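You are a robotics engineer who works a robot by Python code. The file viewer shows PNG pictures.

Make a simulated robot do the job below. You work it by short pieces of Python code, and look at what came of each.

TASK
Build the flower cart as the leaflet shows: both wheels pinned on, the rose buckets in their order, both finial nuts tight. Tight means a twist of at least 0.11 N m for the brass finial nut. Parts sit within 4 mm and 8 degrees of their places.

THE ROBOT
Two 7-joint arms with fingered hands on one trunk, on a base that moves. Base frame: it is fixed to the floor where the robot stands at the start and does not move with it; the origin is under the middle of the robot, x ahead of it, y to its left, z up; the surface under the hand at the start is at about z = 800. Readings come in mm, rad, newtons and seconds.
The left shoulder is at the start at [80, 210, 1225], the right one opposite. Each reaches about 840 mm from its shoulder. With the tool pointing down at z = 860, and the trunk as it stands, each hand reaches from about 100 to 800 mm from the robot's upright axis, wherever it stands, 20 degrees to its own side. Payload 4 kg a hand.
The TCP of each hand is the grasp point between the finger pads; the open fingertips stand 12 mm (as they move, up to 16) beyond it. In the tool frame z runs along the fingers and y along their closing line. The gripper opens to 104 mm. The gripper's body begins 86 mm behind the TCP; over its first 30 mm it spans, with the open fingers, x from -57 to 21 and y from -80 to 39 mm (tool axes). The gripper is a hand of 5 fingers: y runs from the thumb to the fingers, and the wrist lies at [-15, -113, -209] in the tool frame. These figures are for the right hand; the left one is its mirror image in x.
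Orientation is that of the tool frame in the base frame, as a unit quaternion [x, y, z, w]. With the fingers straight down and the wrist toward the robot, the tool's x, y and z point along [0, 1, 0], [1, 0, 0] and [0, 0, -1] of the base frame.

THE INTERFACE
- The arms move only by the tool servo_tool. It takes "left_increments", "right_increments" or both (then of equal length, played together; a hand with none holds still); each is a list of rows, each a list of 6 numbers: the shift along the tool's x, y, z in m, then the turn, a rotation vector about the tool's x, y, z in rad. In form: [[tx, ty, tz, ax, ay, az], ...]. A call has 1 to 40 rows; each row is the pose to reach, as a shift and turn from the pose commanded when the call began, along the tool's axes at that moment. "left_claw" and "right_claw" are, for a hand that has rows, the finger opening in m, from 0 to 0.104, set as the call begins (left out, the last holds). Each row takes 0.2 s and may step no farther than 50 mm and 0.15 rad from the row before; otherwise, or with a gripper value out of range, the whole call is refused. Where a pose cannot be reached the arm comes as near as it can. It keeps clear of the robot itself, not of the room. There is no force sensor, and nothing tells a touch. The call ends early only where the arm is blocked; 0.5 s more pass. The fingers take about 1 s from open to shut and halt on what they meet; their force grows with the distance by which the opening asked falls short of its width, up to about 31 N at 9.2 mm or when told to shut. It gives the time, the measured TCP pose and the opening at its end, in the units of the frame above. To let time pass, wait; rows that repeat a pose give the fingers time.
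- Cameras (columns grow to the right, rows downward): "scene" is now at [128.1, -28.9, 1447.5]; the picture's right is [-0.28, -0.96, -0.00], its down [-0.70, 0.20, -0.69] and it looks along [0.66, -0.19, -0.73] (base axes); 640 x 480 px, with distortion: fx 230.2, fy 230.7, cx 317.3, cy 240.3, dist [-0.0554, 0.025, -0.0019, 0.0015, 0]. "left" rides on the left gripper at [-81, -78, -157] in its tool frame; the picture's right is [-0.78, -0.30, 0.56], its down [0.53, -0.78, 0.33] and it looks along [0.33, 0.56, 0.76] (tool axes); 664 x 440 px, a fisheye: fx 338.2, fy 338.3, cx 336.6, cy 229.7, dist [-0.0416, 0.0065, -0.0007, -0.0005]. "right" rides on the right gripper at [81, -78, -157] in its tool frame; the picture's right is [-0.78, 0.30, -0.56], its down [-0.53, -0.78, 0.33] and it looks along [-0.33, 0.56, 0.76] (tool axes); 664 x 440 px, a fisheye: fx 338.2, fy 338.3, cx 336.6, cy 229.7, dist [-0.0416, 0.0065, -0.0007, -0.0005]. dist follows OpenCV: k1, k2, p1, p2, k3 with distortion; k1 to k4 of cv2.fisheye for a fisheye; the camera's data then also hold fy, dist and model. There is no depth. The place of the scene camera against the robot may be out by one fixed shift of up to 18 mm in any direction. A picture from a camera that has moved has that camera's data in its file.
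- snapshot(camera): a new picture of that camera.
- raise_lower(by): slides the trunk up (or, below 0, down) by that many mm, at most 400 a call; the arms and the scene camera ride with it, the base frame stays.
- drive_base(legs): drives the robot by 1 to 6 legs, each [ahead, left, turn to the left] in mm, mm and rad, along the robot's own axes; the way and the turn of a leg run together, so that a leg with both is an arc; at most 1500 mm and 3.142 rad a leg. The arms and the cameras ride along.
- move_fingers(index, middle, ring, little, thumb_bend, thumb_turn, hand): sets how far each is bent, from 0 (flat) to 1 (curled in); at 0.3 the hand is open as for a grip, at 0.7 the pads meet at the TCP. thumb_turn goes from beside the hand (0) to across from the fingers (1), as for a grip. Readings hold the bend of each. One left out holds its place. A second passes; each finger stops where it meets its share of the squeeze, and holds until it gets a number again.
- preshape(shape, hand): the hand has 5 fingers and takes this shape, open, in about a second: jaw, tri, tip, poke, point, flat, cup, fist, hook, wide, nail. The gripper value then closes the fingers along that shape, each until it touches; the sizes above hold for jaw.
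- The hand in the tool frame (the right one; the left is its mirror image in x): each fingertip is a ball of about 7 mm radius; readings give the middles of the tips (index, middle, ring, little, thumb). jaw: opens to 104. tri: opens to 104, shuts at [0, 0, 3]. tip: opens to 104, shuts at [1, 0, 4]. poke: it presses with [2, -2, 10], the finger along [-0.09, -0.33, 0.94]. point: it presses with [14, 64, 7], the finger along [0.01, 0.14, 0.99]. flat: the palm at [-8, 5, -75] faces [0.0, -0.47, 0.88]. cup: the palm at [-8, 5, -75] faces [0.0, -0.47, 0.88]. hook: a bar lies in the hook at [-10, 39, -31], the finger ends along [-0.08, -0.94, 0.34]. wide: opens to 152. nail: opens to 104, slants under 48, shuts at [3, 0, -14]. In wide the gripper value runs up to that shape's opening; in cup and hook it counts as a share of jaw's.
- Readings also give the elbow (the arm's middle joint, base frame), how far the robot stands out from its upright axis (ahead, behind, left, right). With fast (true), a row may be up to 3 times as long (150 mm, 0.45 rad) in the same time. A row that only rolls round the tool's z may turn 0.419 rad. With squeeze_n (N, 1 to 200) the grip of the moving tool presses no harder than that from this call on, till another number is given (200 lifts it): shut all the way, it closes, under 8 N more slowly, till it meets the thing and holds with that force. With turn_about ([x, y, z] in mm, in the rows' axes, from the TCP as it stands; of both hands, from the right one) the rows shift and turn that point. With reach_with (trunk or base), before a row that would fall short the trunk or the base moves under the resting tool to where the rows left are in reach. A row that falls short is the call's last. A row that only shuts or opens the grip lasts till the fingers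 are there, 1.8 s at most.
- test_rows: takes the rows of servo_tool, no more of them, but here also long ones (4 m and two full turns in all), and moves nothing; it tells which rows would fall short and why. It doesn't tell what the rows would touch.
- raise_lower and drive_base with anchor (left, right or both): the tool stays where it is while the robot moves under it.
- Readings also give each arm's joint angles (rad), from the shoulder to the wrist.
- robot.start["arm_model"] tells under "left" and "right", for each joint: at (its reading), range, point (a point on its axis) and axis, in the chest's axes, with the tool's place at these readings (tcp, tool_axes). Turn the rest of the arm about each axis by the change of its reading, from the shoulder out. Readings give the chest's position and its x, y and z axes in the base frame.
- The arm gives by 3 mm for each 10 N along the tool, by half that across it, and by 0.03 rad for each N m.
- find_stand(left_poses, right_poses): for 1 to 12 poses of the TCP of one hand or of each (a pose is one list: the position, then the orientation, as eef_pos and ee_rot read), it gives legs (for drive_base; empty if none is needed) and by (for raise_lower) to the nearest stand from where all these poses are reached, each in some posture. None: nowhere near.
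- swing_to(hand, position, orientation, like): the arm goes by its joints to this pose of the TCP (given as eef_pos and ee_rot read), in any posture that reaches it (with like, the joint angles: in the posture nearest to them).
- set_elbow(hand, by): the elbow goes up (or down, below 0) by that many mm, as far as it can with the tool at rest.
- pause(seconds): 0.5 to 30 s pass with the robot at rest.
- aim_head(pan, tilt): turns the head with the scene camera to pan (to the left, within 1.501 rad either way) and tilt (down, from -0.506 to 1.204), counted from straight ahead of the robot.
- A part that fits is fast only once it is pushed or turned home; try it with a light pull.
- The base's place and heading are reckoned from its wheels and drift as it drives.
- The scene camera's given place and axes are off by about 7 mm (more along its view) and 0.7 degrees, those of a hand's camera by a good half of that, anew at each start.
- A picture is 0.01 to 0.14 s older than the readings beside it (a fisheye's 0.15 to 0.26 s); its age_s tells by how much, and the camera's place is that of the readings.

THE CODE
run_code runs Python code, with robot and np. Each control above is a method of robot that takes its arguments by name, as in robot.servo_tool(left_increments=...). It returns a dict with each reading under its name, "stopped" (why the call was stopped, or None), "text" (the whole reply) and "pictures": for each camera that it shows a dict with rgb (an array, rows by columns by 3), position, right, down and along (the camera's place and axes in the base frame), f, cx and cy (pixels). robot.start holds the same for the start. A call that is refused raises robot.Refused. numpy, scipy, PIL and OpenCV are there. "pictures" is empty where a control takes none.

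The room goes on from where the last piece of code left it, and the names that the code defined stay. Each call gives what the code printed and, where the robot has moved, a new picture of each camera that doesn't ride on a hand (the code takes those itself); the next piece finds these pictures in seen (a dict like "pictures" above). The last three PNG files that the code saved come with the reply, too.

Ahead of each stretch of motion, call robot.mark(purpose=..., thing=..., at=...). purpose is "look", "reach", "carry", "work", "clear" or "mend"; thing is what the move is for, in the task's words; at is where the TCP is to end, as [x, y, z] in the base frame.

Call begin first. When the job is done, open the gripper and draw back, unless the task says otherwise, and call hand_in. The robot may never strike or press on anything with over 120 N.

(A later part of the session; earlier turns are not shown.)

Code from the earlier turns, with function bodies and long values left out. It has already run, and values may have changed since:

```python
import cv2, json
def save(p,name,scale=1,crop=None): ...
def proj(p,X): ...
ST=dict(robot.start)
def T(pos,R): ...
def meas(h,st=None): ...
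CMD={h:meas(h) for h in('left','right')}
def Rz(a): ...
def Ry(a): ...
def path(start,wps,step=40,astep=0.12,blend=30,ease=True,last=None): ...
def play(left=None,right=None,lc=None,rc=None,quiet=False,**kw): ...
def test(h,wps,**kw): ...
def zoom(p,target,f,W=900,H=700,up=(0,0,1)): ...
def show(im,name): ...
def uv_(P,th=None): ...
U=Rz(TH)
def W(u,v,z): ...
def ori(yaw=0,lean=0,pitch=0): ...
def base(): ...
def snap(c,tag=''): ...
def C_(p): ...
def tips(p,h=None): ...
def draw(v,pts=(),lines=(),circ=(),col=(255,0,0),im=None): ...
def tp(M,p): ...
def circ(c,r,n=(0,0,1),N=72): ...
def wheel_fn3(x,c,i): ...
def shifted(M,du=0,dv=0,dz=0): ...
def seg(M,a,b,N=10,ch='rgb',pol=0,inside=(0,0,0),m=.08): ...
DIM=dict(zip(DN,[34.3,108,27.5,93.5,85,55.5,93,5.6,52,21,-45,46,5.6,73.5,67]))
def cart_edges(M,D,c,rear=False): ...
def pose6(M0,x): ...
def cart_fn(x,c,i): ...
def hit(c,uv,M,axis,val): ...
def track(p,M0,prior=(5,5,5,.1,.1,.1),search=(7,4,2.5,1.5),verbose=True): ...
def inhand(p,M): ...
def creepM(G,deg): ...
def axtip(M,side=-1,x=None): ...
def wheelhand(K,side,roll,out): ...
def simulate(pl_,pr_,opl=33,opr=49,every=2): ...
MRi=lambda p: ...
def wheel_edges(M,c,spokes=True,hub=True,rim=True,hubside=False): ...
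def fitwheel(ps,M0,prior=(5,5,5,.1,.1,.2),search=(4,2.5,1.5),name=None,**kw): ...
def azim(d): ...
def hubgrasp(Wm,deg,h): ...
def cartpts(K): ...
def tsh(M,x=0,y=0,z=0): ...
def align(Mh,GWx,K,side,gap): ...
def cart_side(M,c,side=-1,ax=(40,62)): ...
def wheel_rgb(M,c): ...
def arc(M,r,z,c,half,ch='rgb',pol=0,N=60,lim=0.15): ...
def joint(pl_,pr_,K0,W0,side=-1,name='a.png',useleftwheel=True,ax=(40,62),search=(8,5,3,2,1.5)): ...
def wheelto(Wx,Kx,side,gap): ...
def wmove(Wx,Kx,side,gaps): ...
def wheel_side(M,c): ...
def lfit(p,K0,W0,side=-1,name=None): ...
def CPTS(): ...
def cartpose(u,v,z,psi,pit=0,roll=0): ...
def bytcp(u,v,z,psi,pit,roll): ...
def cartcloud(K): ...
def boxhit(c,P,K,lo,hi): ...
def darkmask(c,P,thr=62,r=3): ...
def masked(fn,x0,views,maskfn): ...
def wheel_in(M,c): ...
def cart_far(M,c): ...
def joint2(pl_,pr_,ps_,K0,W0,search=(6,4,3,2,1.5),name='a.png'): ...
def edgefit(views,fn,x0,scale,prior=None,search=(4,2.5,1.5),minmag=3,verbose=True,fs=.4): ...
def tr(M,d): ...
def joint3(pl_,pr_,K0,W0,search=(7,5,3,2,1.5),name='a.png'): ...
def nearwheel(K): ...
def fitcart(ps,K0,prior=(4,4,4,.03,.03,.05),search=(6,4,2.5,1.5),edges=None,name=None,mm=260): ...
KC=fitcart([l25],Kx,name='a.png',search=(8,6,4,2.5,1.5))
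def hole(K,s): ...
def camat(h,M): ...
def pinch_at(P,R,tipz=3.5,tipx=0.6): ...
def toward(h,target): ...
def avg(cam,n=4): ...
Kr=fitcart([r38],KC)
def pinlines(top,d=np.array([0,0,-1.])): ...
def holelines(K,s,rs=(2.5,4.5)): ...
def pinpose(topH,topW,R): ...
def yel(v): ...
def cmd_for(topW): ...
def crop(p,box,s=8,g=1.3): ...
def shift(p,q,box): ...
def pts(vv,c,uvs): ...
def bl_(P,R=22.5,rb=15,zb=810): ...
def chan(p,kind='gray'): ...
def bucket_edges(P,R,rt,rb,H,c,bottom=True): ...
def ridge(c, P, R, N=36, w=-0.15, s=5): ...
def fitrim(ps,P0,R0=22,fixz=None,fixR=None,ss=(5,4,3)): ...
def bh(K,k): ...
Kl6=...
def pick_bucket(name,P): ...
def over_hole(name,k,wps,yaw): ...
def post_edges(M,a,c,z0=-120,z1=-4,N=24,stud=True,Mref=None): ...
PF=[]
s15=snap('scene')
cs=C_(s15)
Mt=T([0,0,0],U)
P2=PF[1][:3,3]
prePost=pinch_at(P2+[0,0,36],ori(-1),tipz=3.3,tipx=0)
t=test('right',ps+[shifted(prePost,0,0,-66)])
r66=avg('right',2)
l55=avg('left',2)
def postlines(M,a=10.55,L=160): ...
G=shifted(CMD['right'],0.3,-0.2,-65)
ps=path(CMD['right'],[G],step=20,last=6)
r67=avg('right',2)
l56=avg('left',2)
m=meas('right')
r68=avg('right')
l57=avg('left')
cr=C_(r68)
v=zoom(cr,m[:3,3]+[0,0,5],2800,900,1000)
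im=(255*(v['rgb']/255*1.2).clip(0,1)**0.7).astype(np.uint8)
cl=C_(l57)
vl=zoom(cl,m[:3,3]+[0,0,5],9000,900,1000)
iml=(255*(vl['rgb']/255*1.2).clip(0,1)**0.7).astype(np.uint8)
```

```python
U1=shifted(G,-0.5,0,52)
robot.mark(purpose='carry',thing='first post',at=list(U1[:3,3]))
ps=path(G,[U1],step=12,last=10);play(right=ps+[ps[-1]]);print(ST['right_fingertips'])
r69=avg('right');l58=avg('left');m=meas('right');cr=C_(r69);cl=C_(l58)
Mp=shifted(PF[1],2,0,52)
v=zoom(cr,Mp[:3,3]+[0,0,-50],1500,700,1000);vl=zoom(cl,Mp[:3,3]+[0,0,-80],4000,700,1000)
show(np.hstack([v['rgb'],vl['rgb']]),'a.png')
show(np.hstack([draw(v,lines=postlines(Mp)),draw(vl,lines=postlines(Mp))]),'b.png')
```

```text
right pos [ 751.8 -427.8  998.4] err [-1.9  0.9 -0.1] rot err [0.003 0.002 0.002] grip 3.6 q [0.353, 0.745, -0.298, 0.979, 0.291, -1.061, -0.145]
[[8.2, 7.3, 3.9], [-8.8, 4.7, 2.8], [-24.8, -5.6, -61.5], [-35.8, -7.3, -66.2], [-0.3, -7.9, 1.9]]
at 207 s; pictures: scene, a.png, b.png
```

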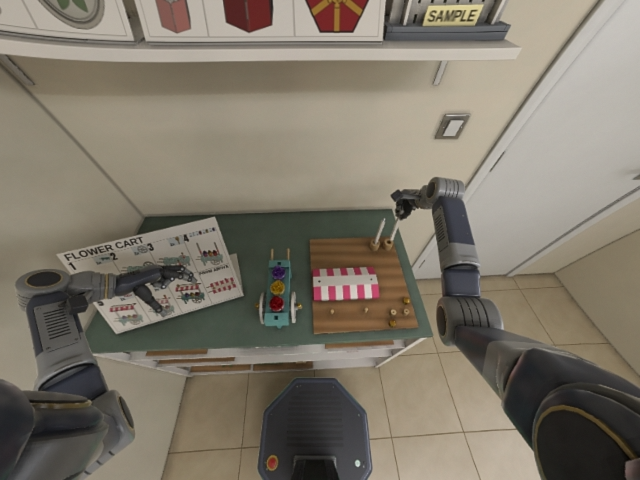

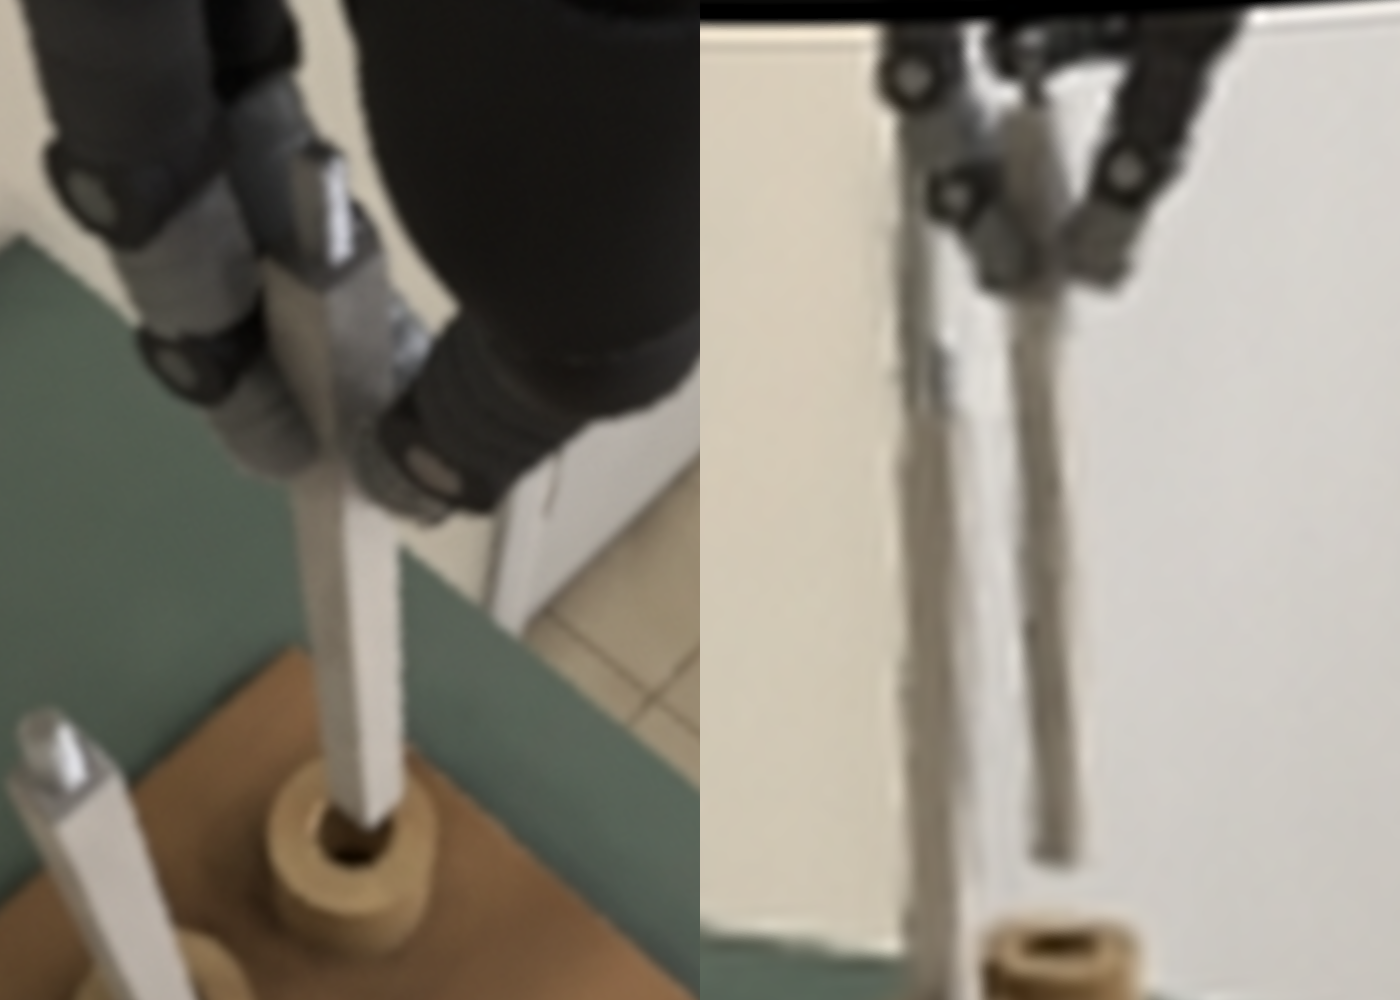

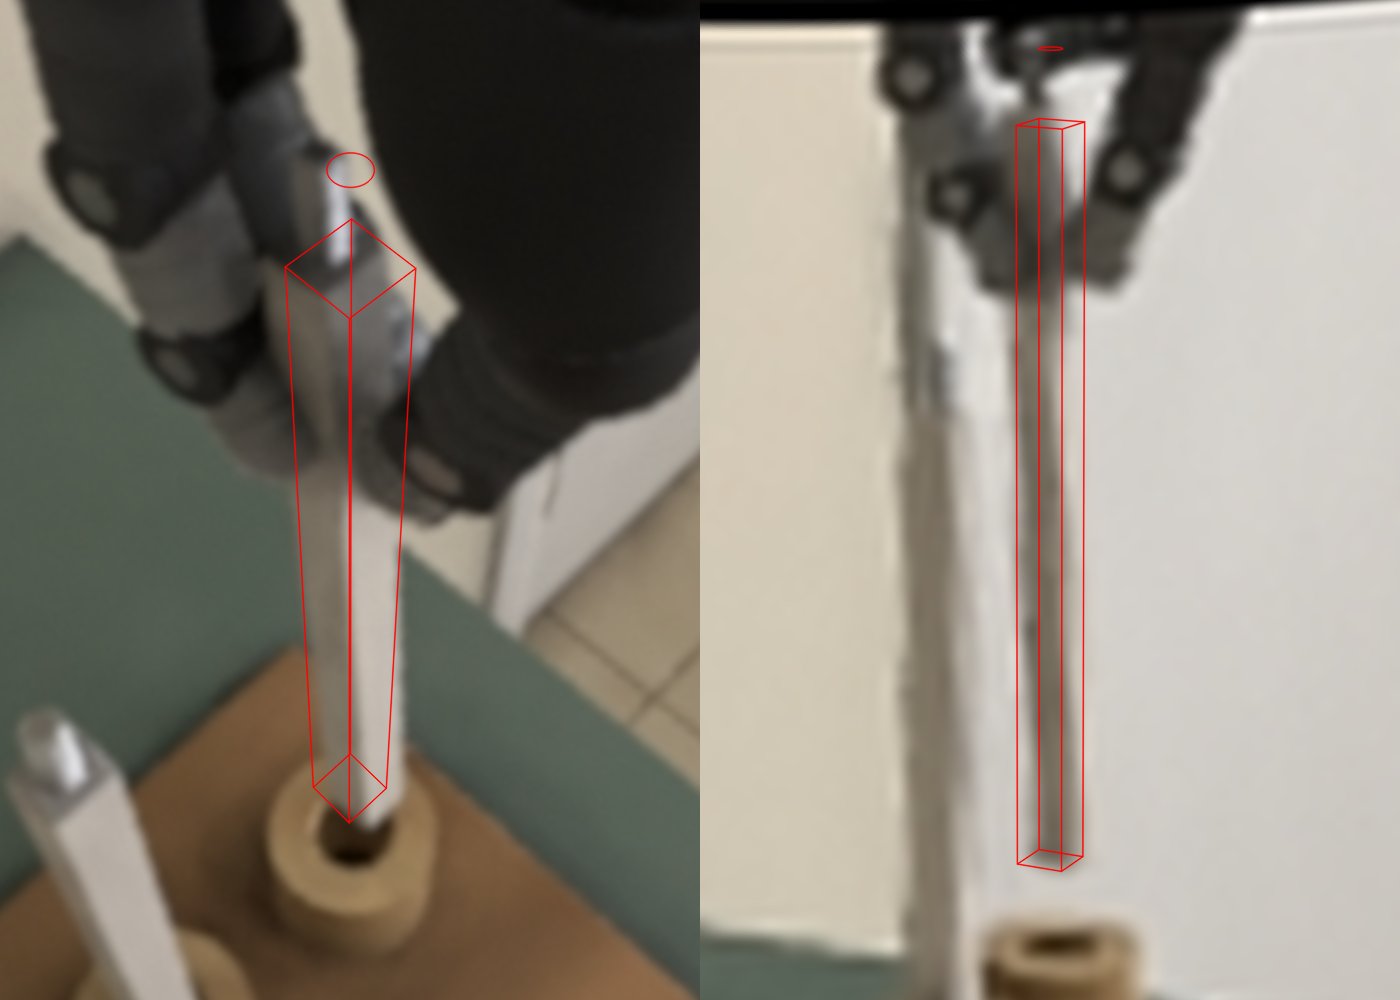

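```python
PL=163.
def post_edges2(M,c,Mref,L,i,a=10.55):
    cl_=tp(np.linalg.inv(Mref),c['position']);h=a/2;sx,sy=np.sign(cl_[0]),np.sign(cl_[1])
    E=post_edges(M,a,c,z0=-L+5,z1=-52,N=26,stud=False,Mref=Mref)
    E+=[seg(M,[sx*h,sy*h,-L],[sx*h,-sy*h,-L],4,m=.25,inside=(0,0,1)),seg(M,[sx*h,sy*h,-L],[-sx*h,sy*h,-L],4,m=.25,inside=(0,0,1))]
    if c['cam']=='right':
        E+=[seg(M,[sx*h,sy*h,-2],[sx*h,sy*h,-16],8,inside=(-1,0,0)),seg(M,[-sx*h,sy*h,-2],[-sx*h,sy*h,-10],5,inside=(1,0,0))]
        E+=[seg(M,[sx*h,sy*h,0],[sx*h,-sy*h,0],4,m=.25,inside=(0,0,-1)),seg(M,[sx*h,sy*h,0],[-sx*h,sy*h,0],4,m=.25,inside=(0,0,-1))]
    return E
def fitpost(ps,M0,L0,pL=3,search=(4,2.5,1.5),offp=1.5,name='b.png',prior=(4,4,4,.05,.05,.15)):
    vs=[C_(p) for p in ps]
    def fn(x,c,i):
        Mx=pose6(M0,x[:6])
        if i: Mx=tr(Mx,x[7]*c['right']+x[8]*c['down'])
        return post_edges2(Mx,c,M0,x[6],i)
    x,_=edgefit(vs,fn,np.r_[np.zeros(6),L0,0,0],[1,1,1,.01,.01,.05,1,1,1],prior=list(prior)+[pL,offp,offp],search=search)
    Mx=pose6(M0,x[:6]);print('top',uv_(Mx[:3,3]).round(1),'bot',uv_(tp(Mx,[0,0,-x[6]])).round(1),'L',x[6].round(1),'off',x[7:].round(1),'z',uv_(Mx[:3,2]),'yaw',np.degrees(np.arctan2(*uv_(Mx[:3,0])[1::-1])).round(1))
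    ims=[]
    for i,c in enumerate(vs):
        t=tp(Mx,[0,0,-60 if c['cam']=='right' else -80]);d=np.linalg.norm(t-c['position']);v=zoom(c,t,d*(7 if c['cam']=='right' else 5.2),500,1000);im=v['rgb'].copy()
        for P,*_ in fn(x,c,i):
            for q in np.atleast_2d(proj(v,P)): cv2.circle(im,(int(q[0]*16),int(q[1]*16)),20,(255,0,0),-1,cv2.LINE_AA,4)
        ims.append(im)
    show(np.hstack(ims),name)
    return Mx,x
M0=shifted(PF[1],2.8,1,54.5)@T([0,0,0],Ry(np.radians(2.5)))
Mp,x=fitpost([r69,l58],M0,163)
print(np.linalg.inv(m)@Mp)
```

```text
n 163 med 0.1 in 0.93
top [ 855.9 -165.8 1026.3] bot [ 848.8 -167.7  865. ] L 161.5 off [-0.6  0. ] z [0.044 0.011 0.999] yaw 0.8
[[  0.029   0.999   0.014   1.377]
 [  0.999  -0.029   0.04    7.049]
 [  0.041   0.013  -0.999 -27.942]
 [  0.      0.      0.      1.   ]]
at 207 s; pictures: b.png
```

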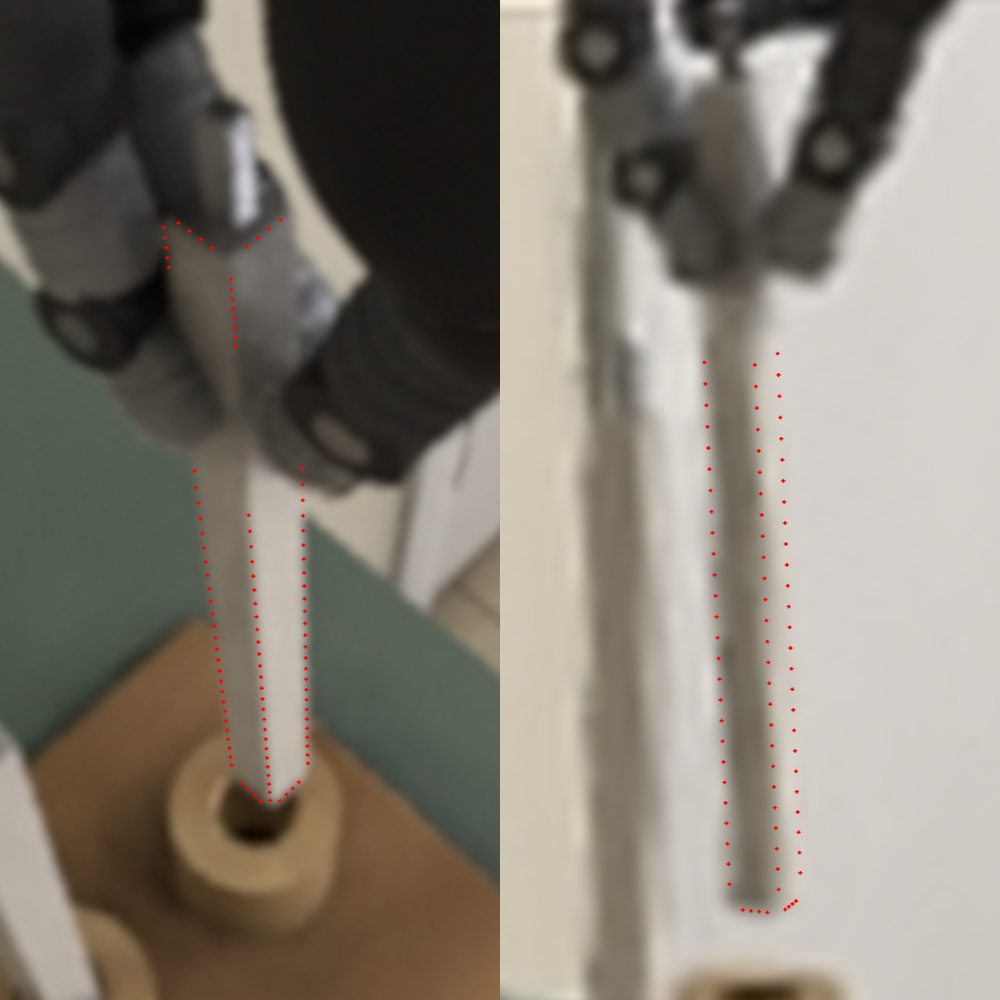

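```python
postH=np.linalg.inv(m)@Mp;PL=161.5
def sock(K,s): return tp(K,[0,s*DIM['ss'],DIM['zt']])
def post_cmd(bot,yaw=0.3,postH=None,off=np.array([0.3,-1.5,0])):
    postH=globals()['postH'] if postH is None else postH
    return tr(T(np.array(bot)+[0,0,PL],U@Rz(np.radians(yaw)))@np.linalg.inv(postH),off)
SF=sock(KC,-1)+W(-1.3,0,0);print(uv_(SF))
Tg=post_cmd(SF+[0,0,10])
wp=[shifted(CMD['right'],-45,5,50),post_cmd(W(552,150,928)),post_cmd(SF+W(0,-12,22)),Tg]
ps=path(CMD['right'],wp,step=34,blend=35,last=7)
print([uv_(tp(p@postH,[0,0,-PL])).round(0) for p in ps])
t=test('right',ps+[shifted(Tg,0,0,-45)]);assert t.startswith('every row'),t
robot.mark(purpose='carry',thing='first post',at=list(Tg[:3,3]))
play(right=ps+[ps[-1]]);m=meas('right');print(ST['right_fingertips'])
r70=avg('right');l59=avg('left');save(r70,'a.png',2)
Mp,x=fitpost([r70,l59],m@postH,PL,pL=.5)
Kr10=fitcart([r70],Kr);Kl7=fitcart([l59],Kl6);print(uv_(sock(Kr10,-1)),uv_(sock(Kl7,-1)))
def socklines(K,s,h=5.9): return [[tp(K,[i*h,s*DIM['ss']+j*h,DIM['zt']]) for i,j in((1,1),(1,-1),(-1,-1),(-1,1),(1,1))]]
def sockview(r,l,Kr_,Kl_,s,Mp):
    ims=[]
    for p,K in((r,Kr_),(l,Kl_)):
        c=C_(p);t=sock(K,s)+[0,0,6];d=np.linalg.norm(t-c['position']);v=zoom(c,t,d*14,700,700);v['rgb']=np.clip(v['rgb']*1.4,0,255).astype(np.uint8)
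        ims.append(np.vstack([v['rgb'],draw(v,lines=socklines(K,s)+postlines(Mp,L=PL))]))
    show(np.hstack(ims),'c.png')
sockview(r70,l59,Kr10,Kl7,-1,Mp)
```

```text
[548.672 254.822 898.808]
[array([ 837., -167.,  881.]), array([ 815., -161.,  903.]), array([ 793., -145.,  914.]), array([ 772., -121.,  917.]), array([751., -95., 918.]), array([730., -69., 919.]), array([708., -43., 920.]), array([687., -17., 921.]), array([666.,   9., 922.]), array([645.,  35., 923.]), array([624.,  61., 924.]), array([603.,  87., 925.]), array([581., 113., 927.]), array([563., 140., 927.]), array([553., 170., 926.]), array([551., 199., 924.]), array([550., 221., 921.]), array([550., 238., 918.]), array([549., 249., 914.]), array([549., 253., 909.])]
right pos [ 594.1   70.2 1042.6] err [-1.5  3.1  0.5] rot err [-0.004  0.001 -0.001] grip 0.8 q [-0.51, 0.443, -0.831, 1.703, -0.342, -1.794, 1.199]
[[8.2, 7.3, 3.9], [-8.8, 4.7, 2.8], [-24.9, -7.5, -57.3], [-35.4, -6.4, -62.7], [-0.2, -8.7, 2.9]]
n 133 med 0.21 in 0.88
top [ 545.2  255.9 1070.6] bot [548.2 255.7 909. ] L 161.7 off [-0.7  2.7] z [-0.019  0.001  1.   ] yaw 2.5
n 188 med 0.3 in 0.76
cart axle [596.1 256.5 849.1] x [ 0.003 -1.     0.008] y [ 1.     0.003 -0.009]
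n 205 med 0.22 in 0.84
cart axle [596.  255.7 849.2] x [-0.003 -1.     0.012] y [ 1.    -0.003 -0.001]
[547.833 256.786 897.549] [547.294 256.475 897.313]
at 212 s; pictures: scene, a.png, b.png, c.png
```

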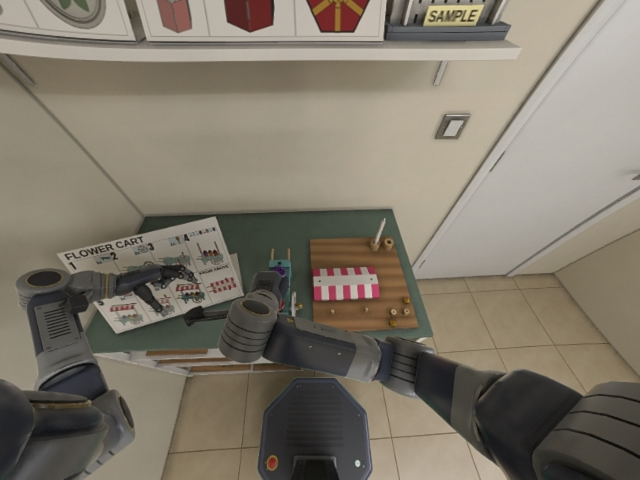

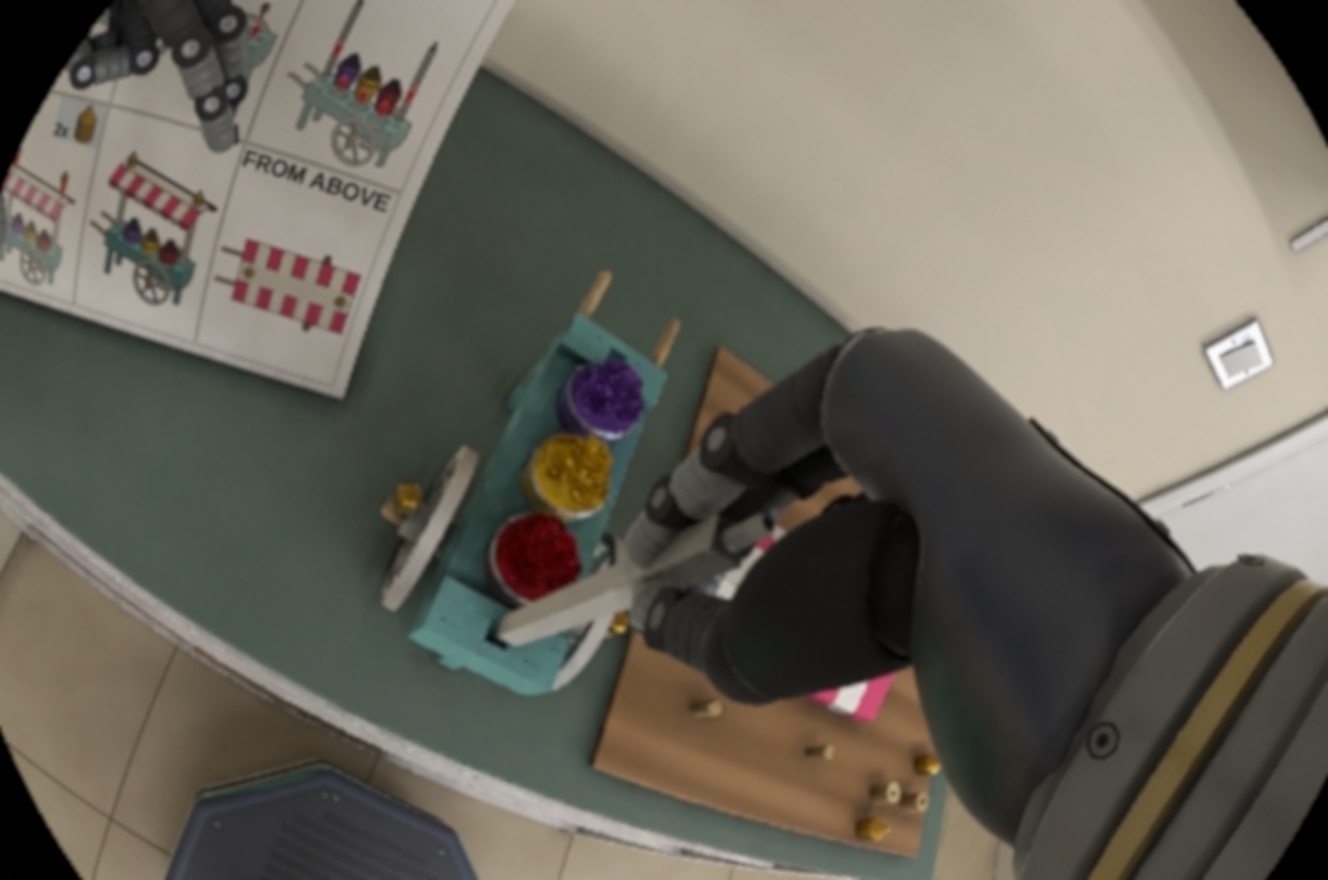

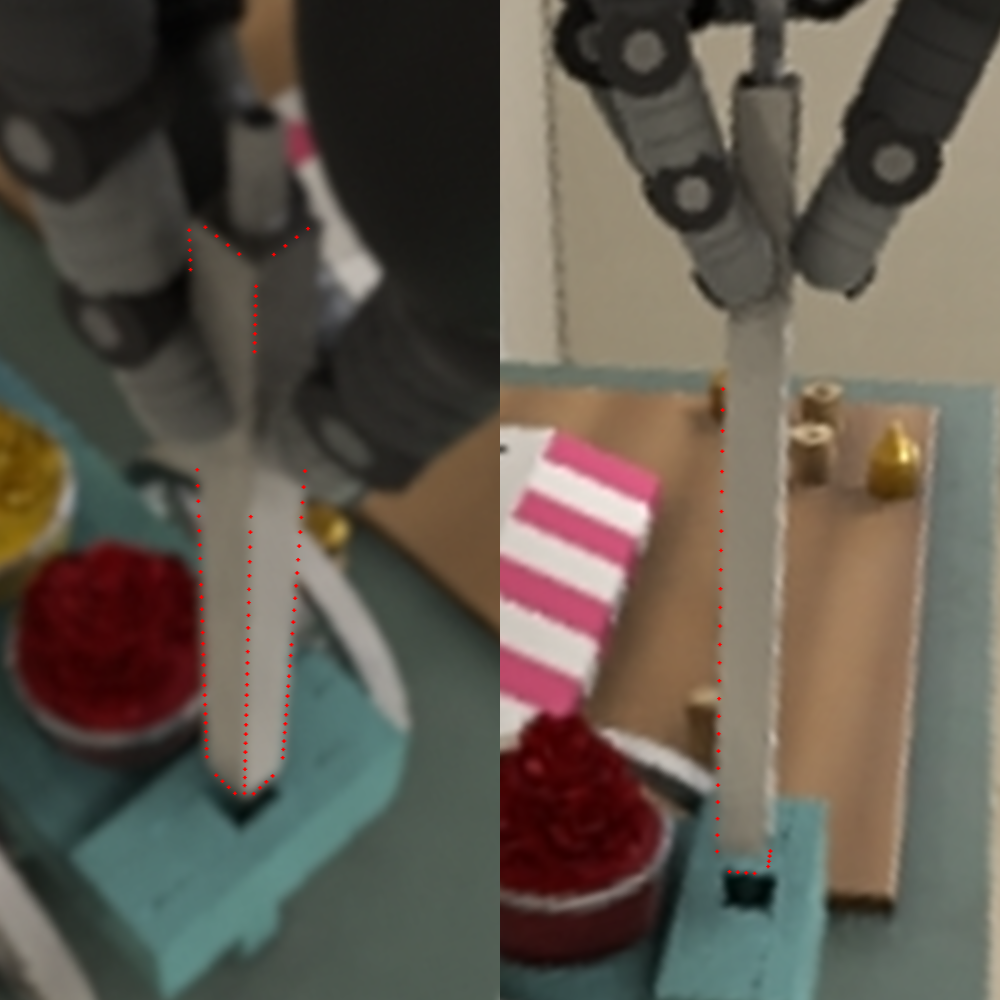

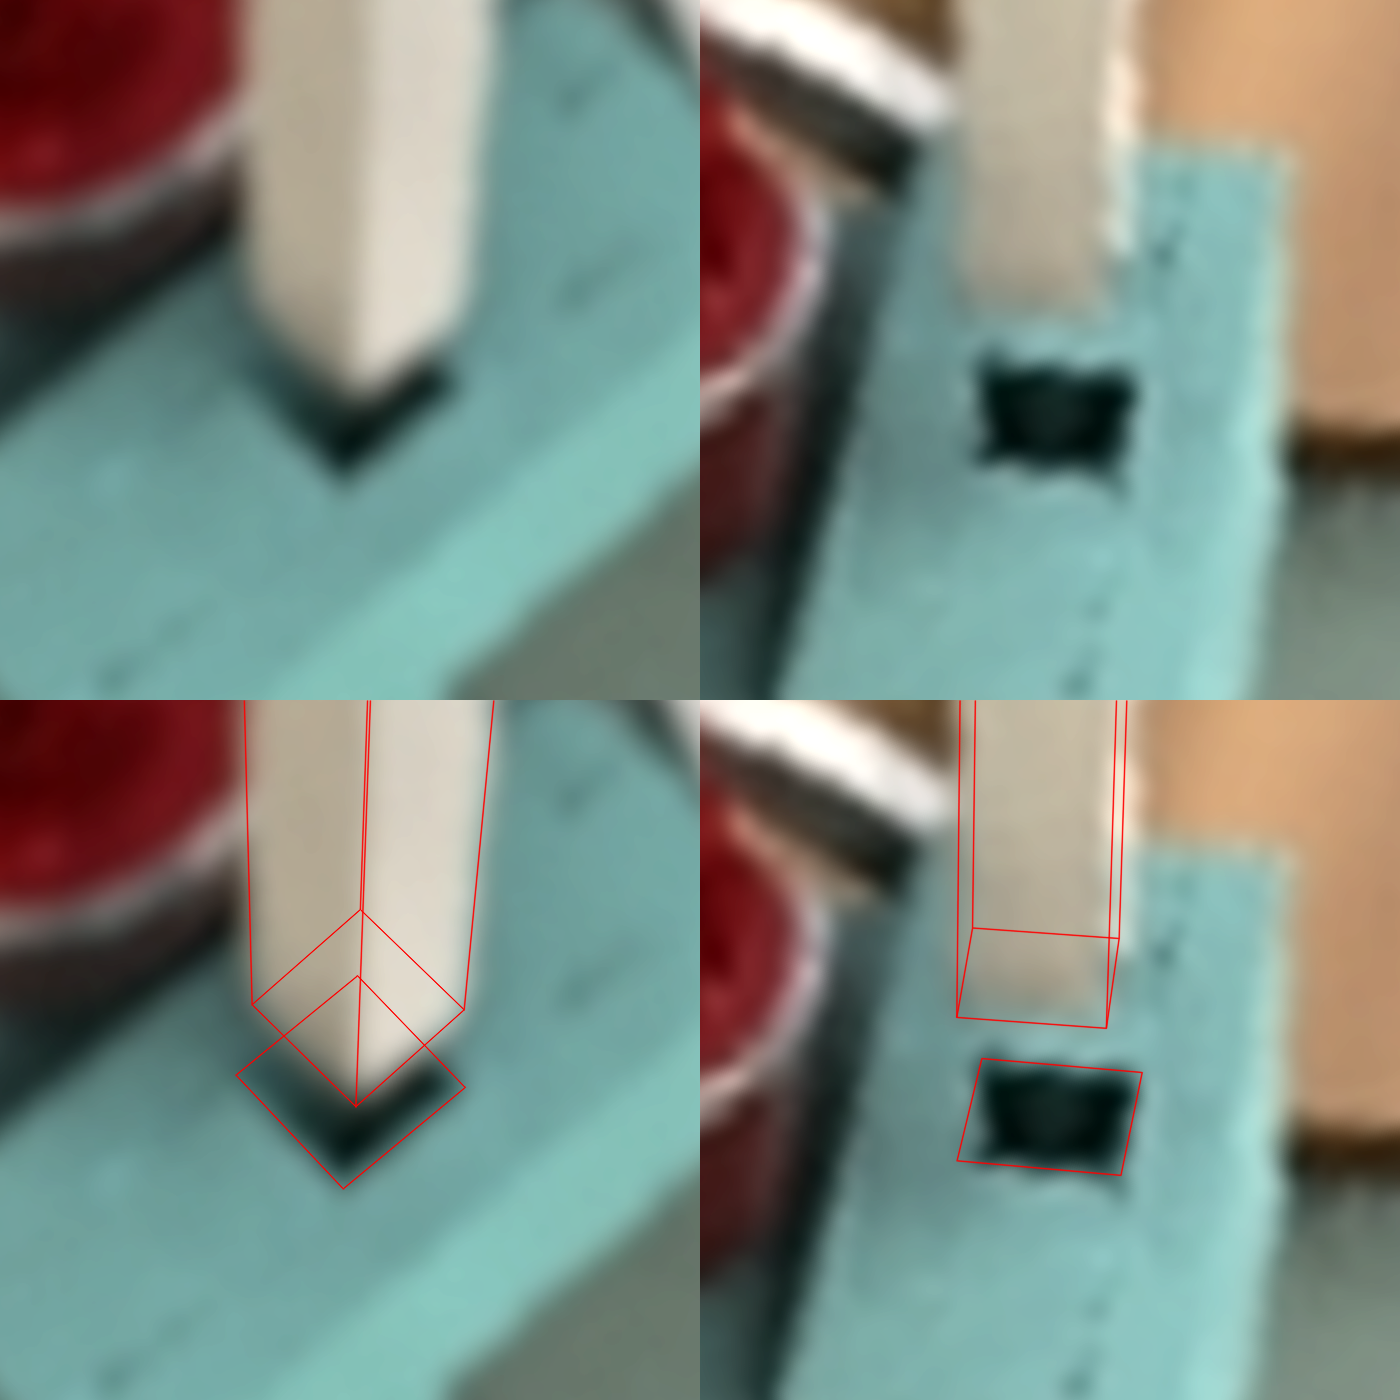

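```python
def post_move(Mp,bot,yaw):
    Mt=T(np.array(bot)+[0,0,PL],U@Rz(np.radians(yaw)))
    return Mt@np.linalg.inv(Mp)@CMD['right']
bot=tp(Mp,[0,0,-PL])
A=post_move(Mp,bot+W(-0.7,1.0,-8.5),0.2)
robot.mark(purpose='carry',thing='first post',at=list(A[:3,3]))
Mexp=A@np.linalg.inv(CMD['right'])@Mp
ps=path(CMD['right'],[A],step=3.2,ease=False);play(right=ps+[ps[-1]]);m=meas('right')
r71=avg('right');l60=avg('left')
Mp,x=fitpost([r71,l60],Mexp,PL,pL=.3,offp=.5,search=(2.5,1.5))
Kr11=fitcart([r71],Kr10);Kl8=fitcart([l60],Kl7);print(uv_(sock(Kr11,-1)),uv_(sock(Kl8,-1)))
sockview(r71,l60,Kr11,Kl8,-1,Mp)
```

```text
right pos [ 597.    68.6 1033.6] err [-0.4  1.2 -0. ] rot err [ 0.    -0.001  0.   ] grip 0.8 q [-0.518, 0.443, -0.815, 1.674, -0.335, -1.787, 1.237]
n 127 med 0.24 in 0.9
top [ 547.9  255.2 1061.7] bot [548.3 256.4 900.1] L 161.6 off [-0.3  0.2] z [-0.003 -0.007  1.   ] yaw 0.3
n 183 med 0.24 in 0.77
cart axle [595.  256.2 849.9] x [-0.004 -1.     0.001] y [ 1.    -0.004 -0.009]
n 208 med 0.2 in 0.81
cart axle [595.9 255.6 849. ] x [-0.003 -1.     0.016] y [ 1.    -0.003 -0.002]
[546.792 256.43  898.413] [547.263 256.485 897.152]
at 212 s; pictures: scene, b.png, c.png
```

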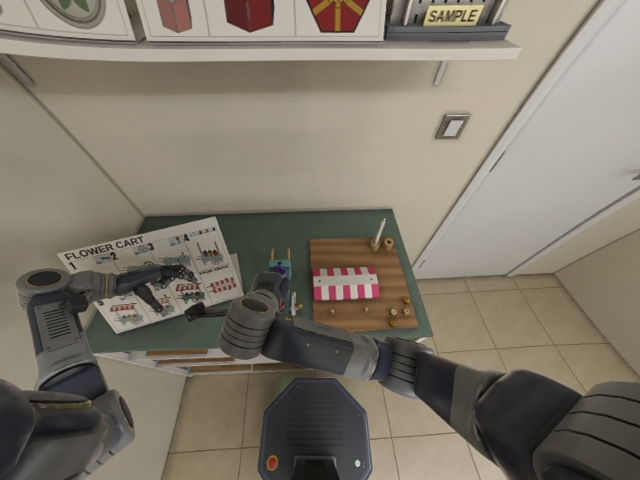

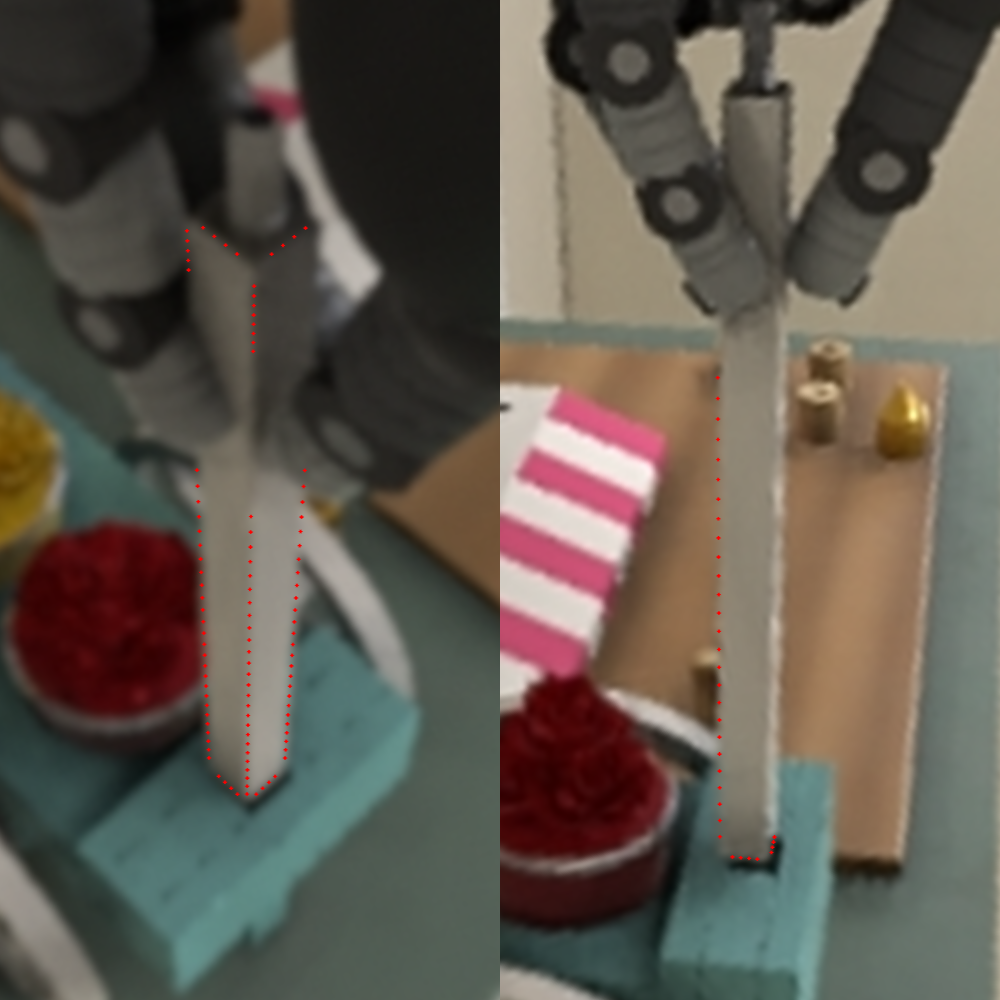

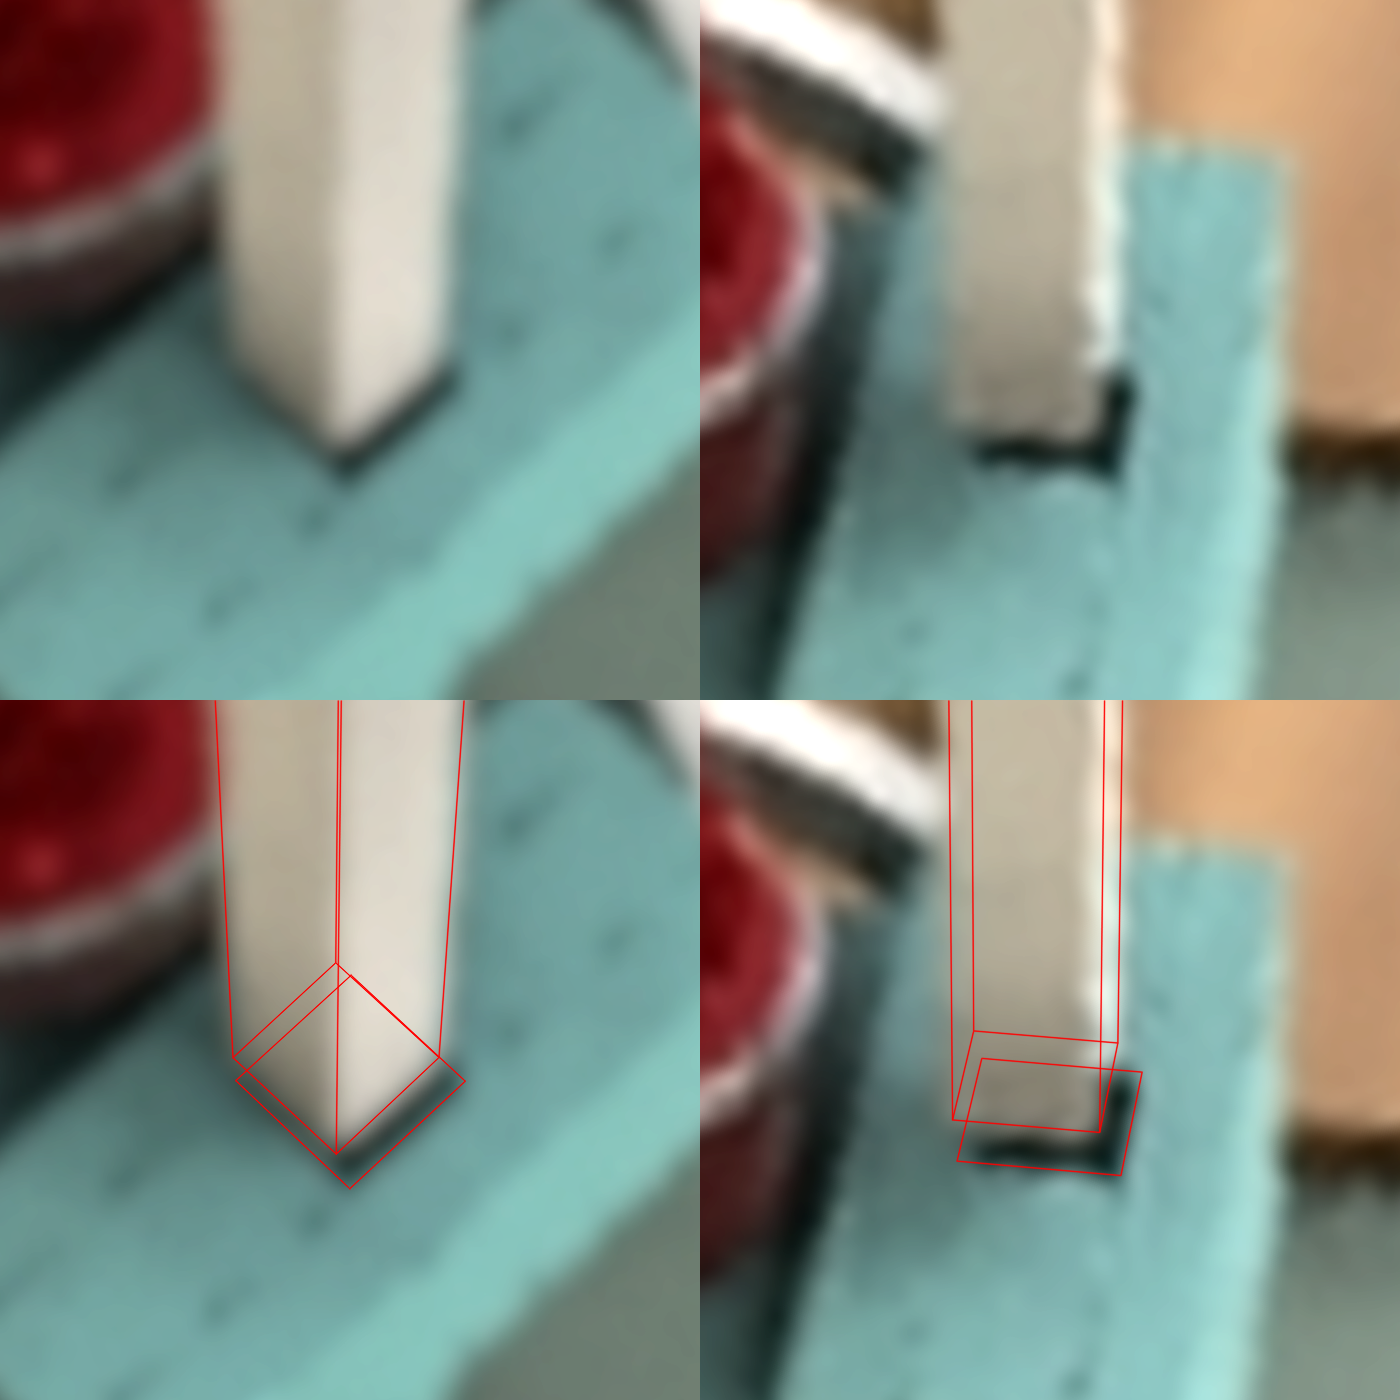

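```python
A=shifted(CMD['right'],-1.35,0,-0.7);B=shifted(A,0,0,-7)
robot.mark(purpose='carry',thing='first post',at=list(B[:3,3]))
Mexp=B@np.linalg.inv(CMD['right'])@Mp
ps=[A]+path(A,[B],step=1.8,ease=False);play(right=ps+[ps[-1]]);m=meas('right')
r72=avg('right');l61=avg('left')
sockview(r72,l61,Kr11,Kl8,-1,Mexp)
box4=(290,235,410,330);show(np.hstack([crop(p,box4,6) for p in(r71,r72)]),'b.png')
print('cart',shift(l60,l61,(410,195,495,270)))
```

```text
right pos [ 596.8   68.5 1026.3] err [0.6 0.6 0.4] rot err [-0.001  0.     0.   ] grip 0.8 q [-0.515, 0.426, -0.82, 1.662, -0.344, -1.766, 1.244]
cart (array([-0.21,  0.06], dtype=float32), 0.99)
at 214 s; pictures: scene, c.png, b.png
```

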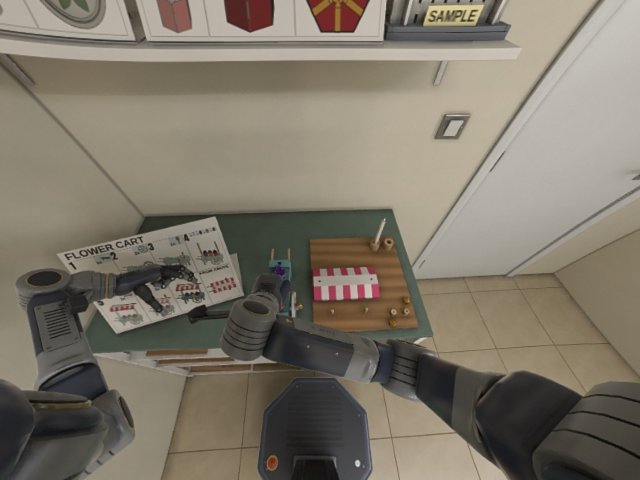

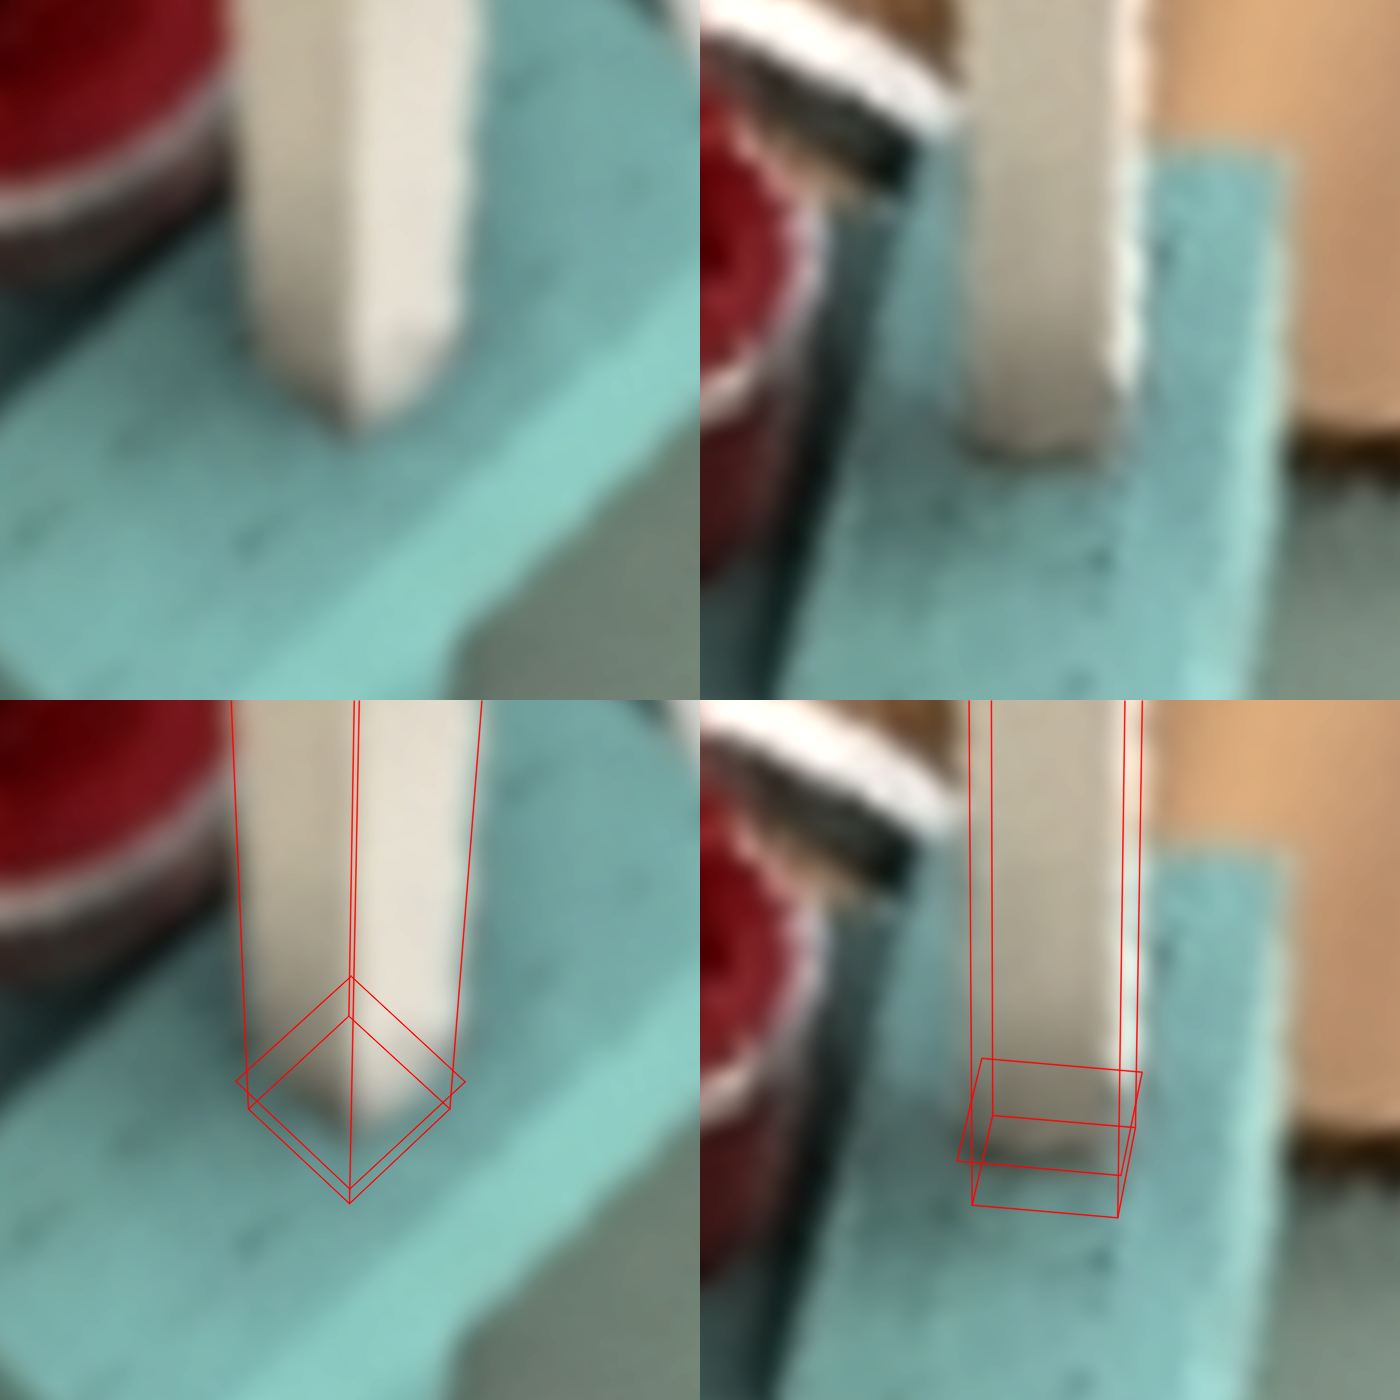

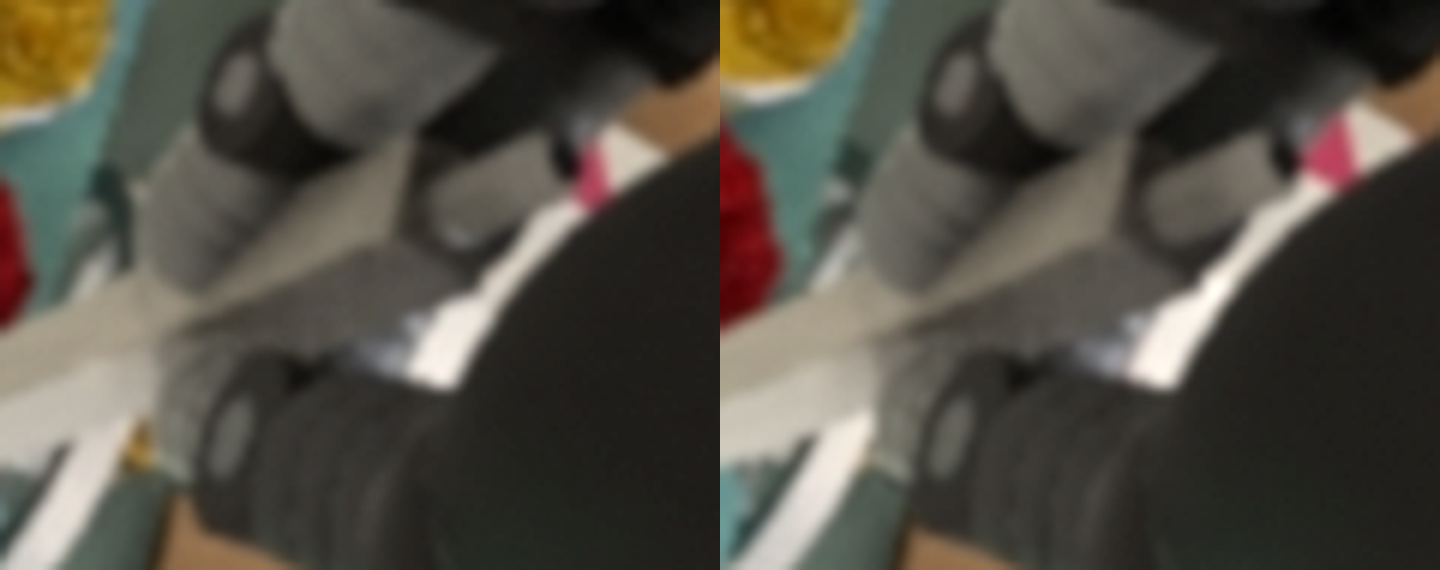

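```python
def topview(ls,P,name='b.png',s=12,W_=500,H_=700):
    ims=[]
    for l in ls:
        c=C_(l);d=np.linalg.norm(P-c['position']);v=zoom(c,P,d*s,W_,H_);im=v['rgb'].copy()
        for dz in range(-25,26,5):
            q=proj(v,P+[0,0,dz]);cv2.line(im,(0,int(q[1])),(40 if dz else 80,int(q[1])),(255,0,0),1);im[int(np.clip(q[1],0,H_-1)),::10]=(255,0,0)
        ims.append(im)
    show(np.hstack(ims),name)
topview([l59,l60,l61],Mp[:3,3])
```

```text
at 214 s; pictures: b.png
```

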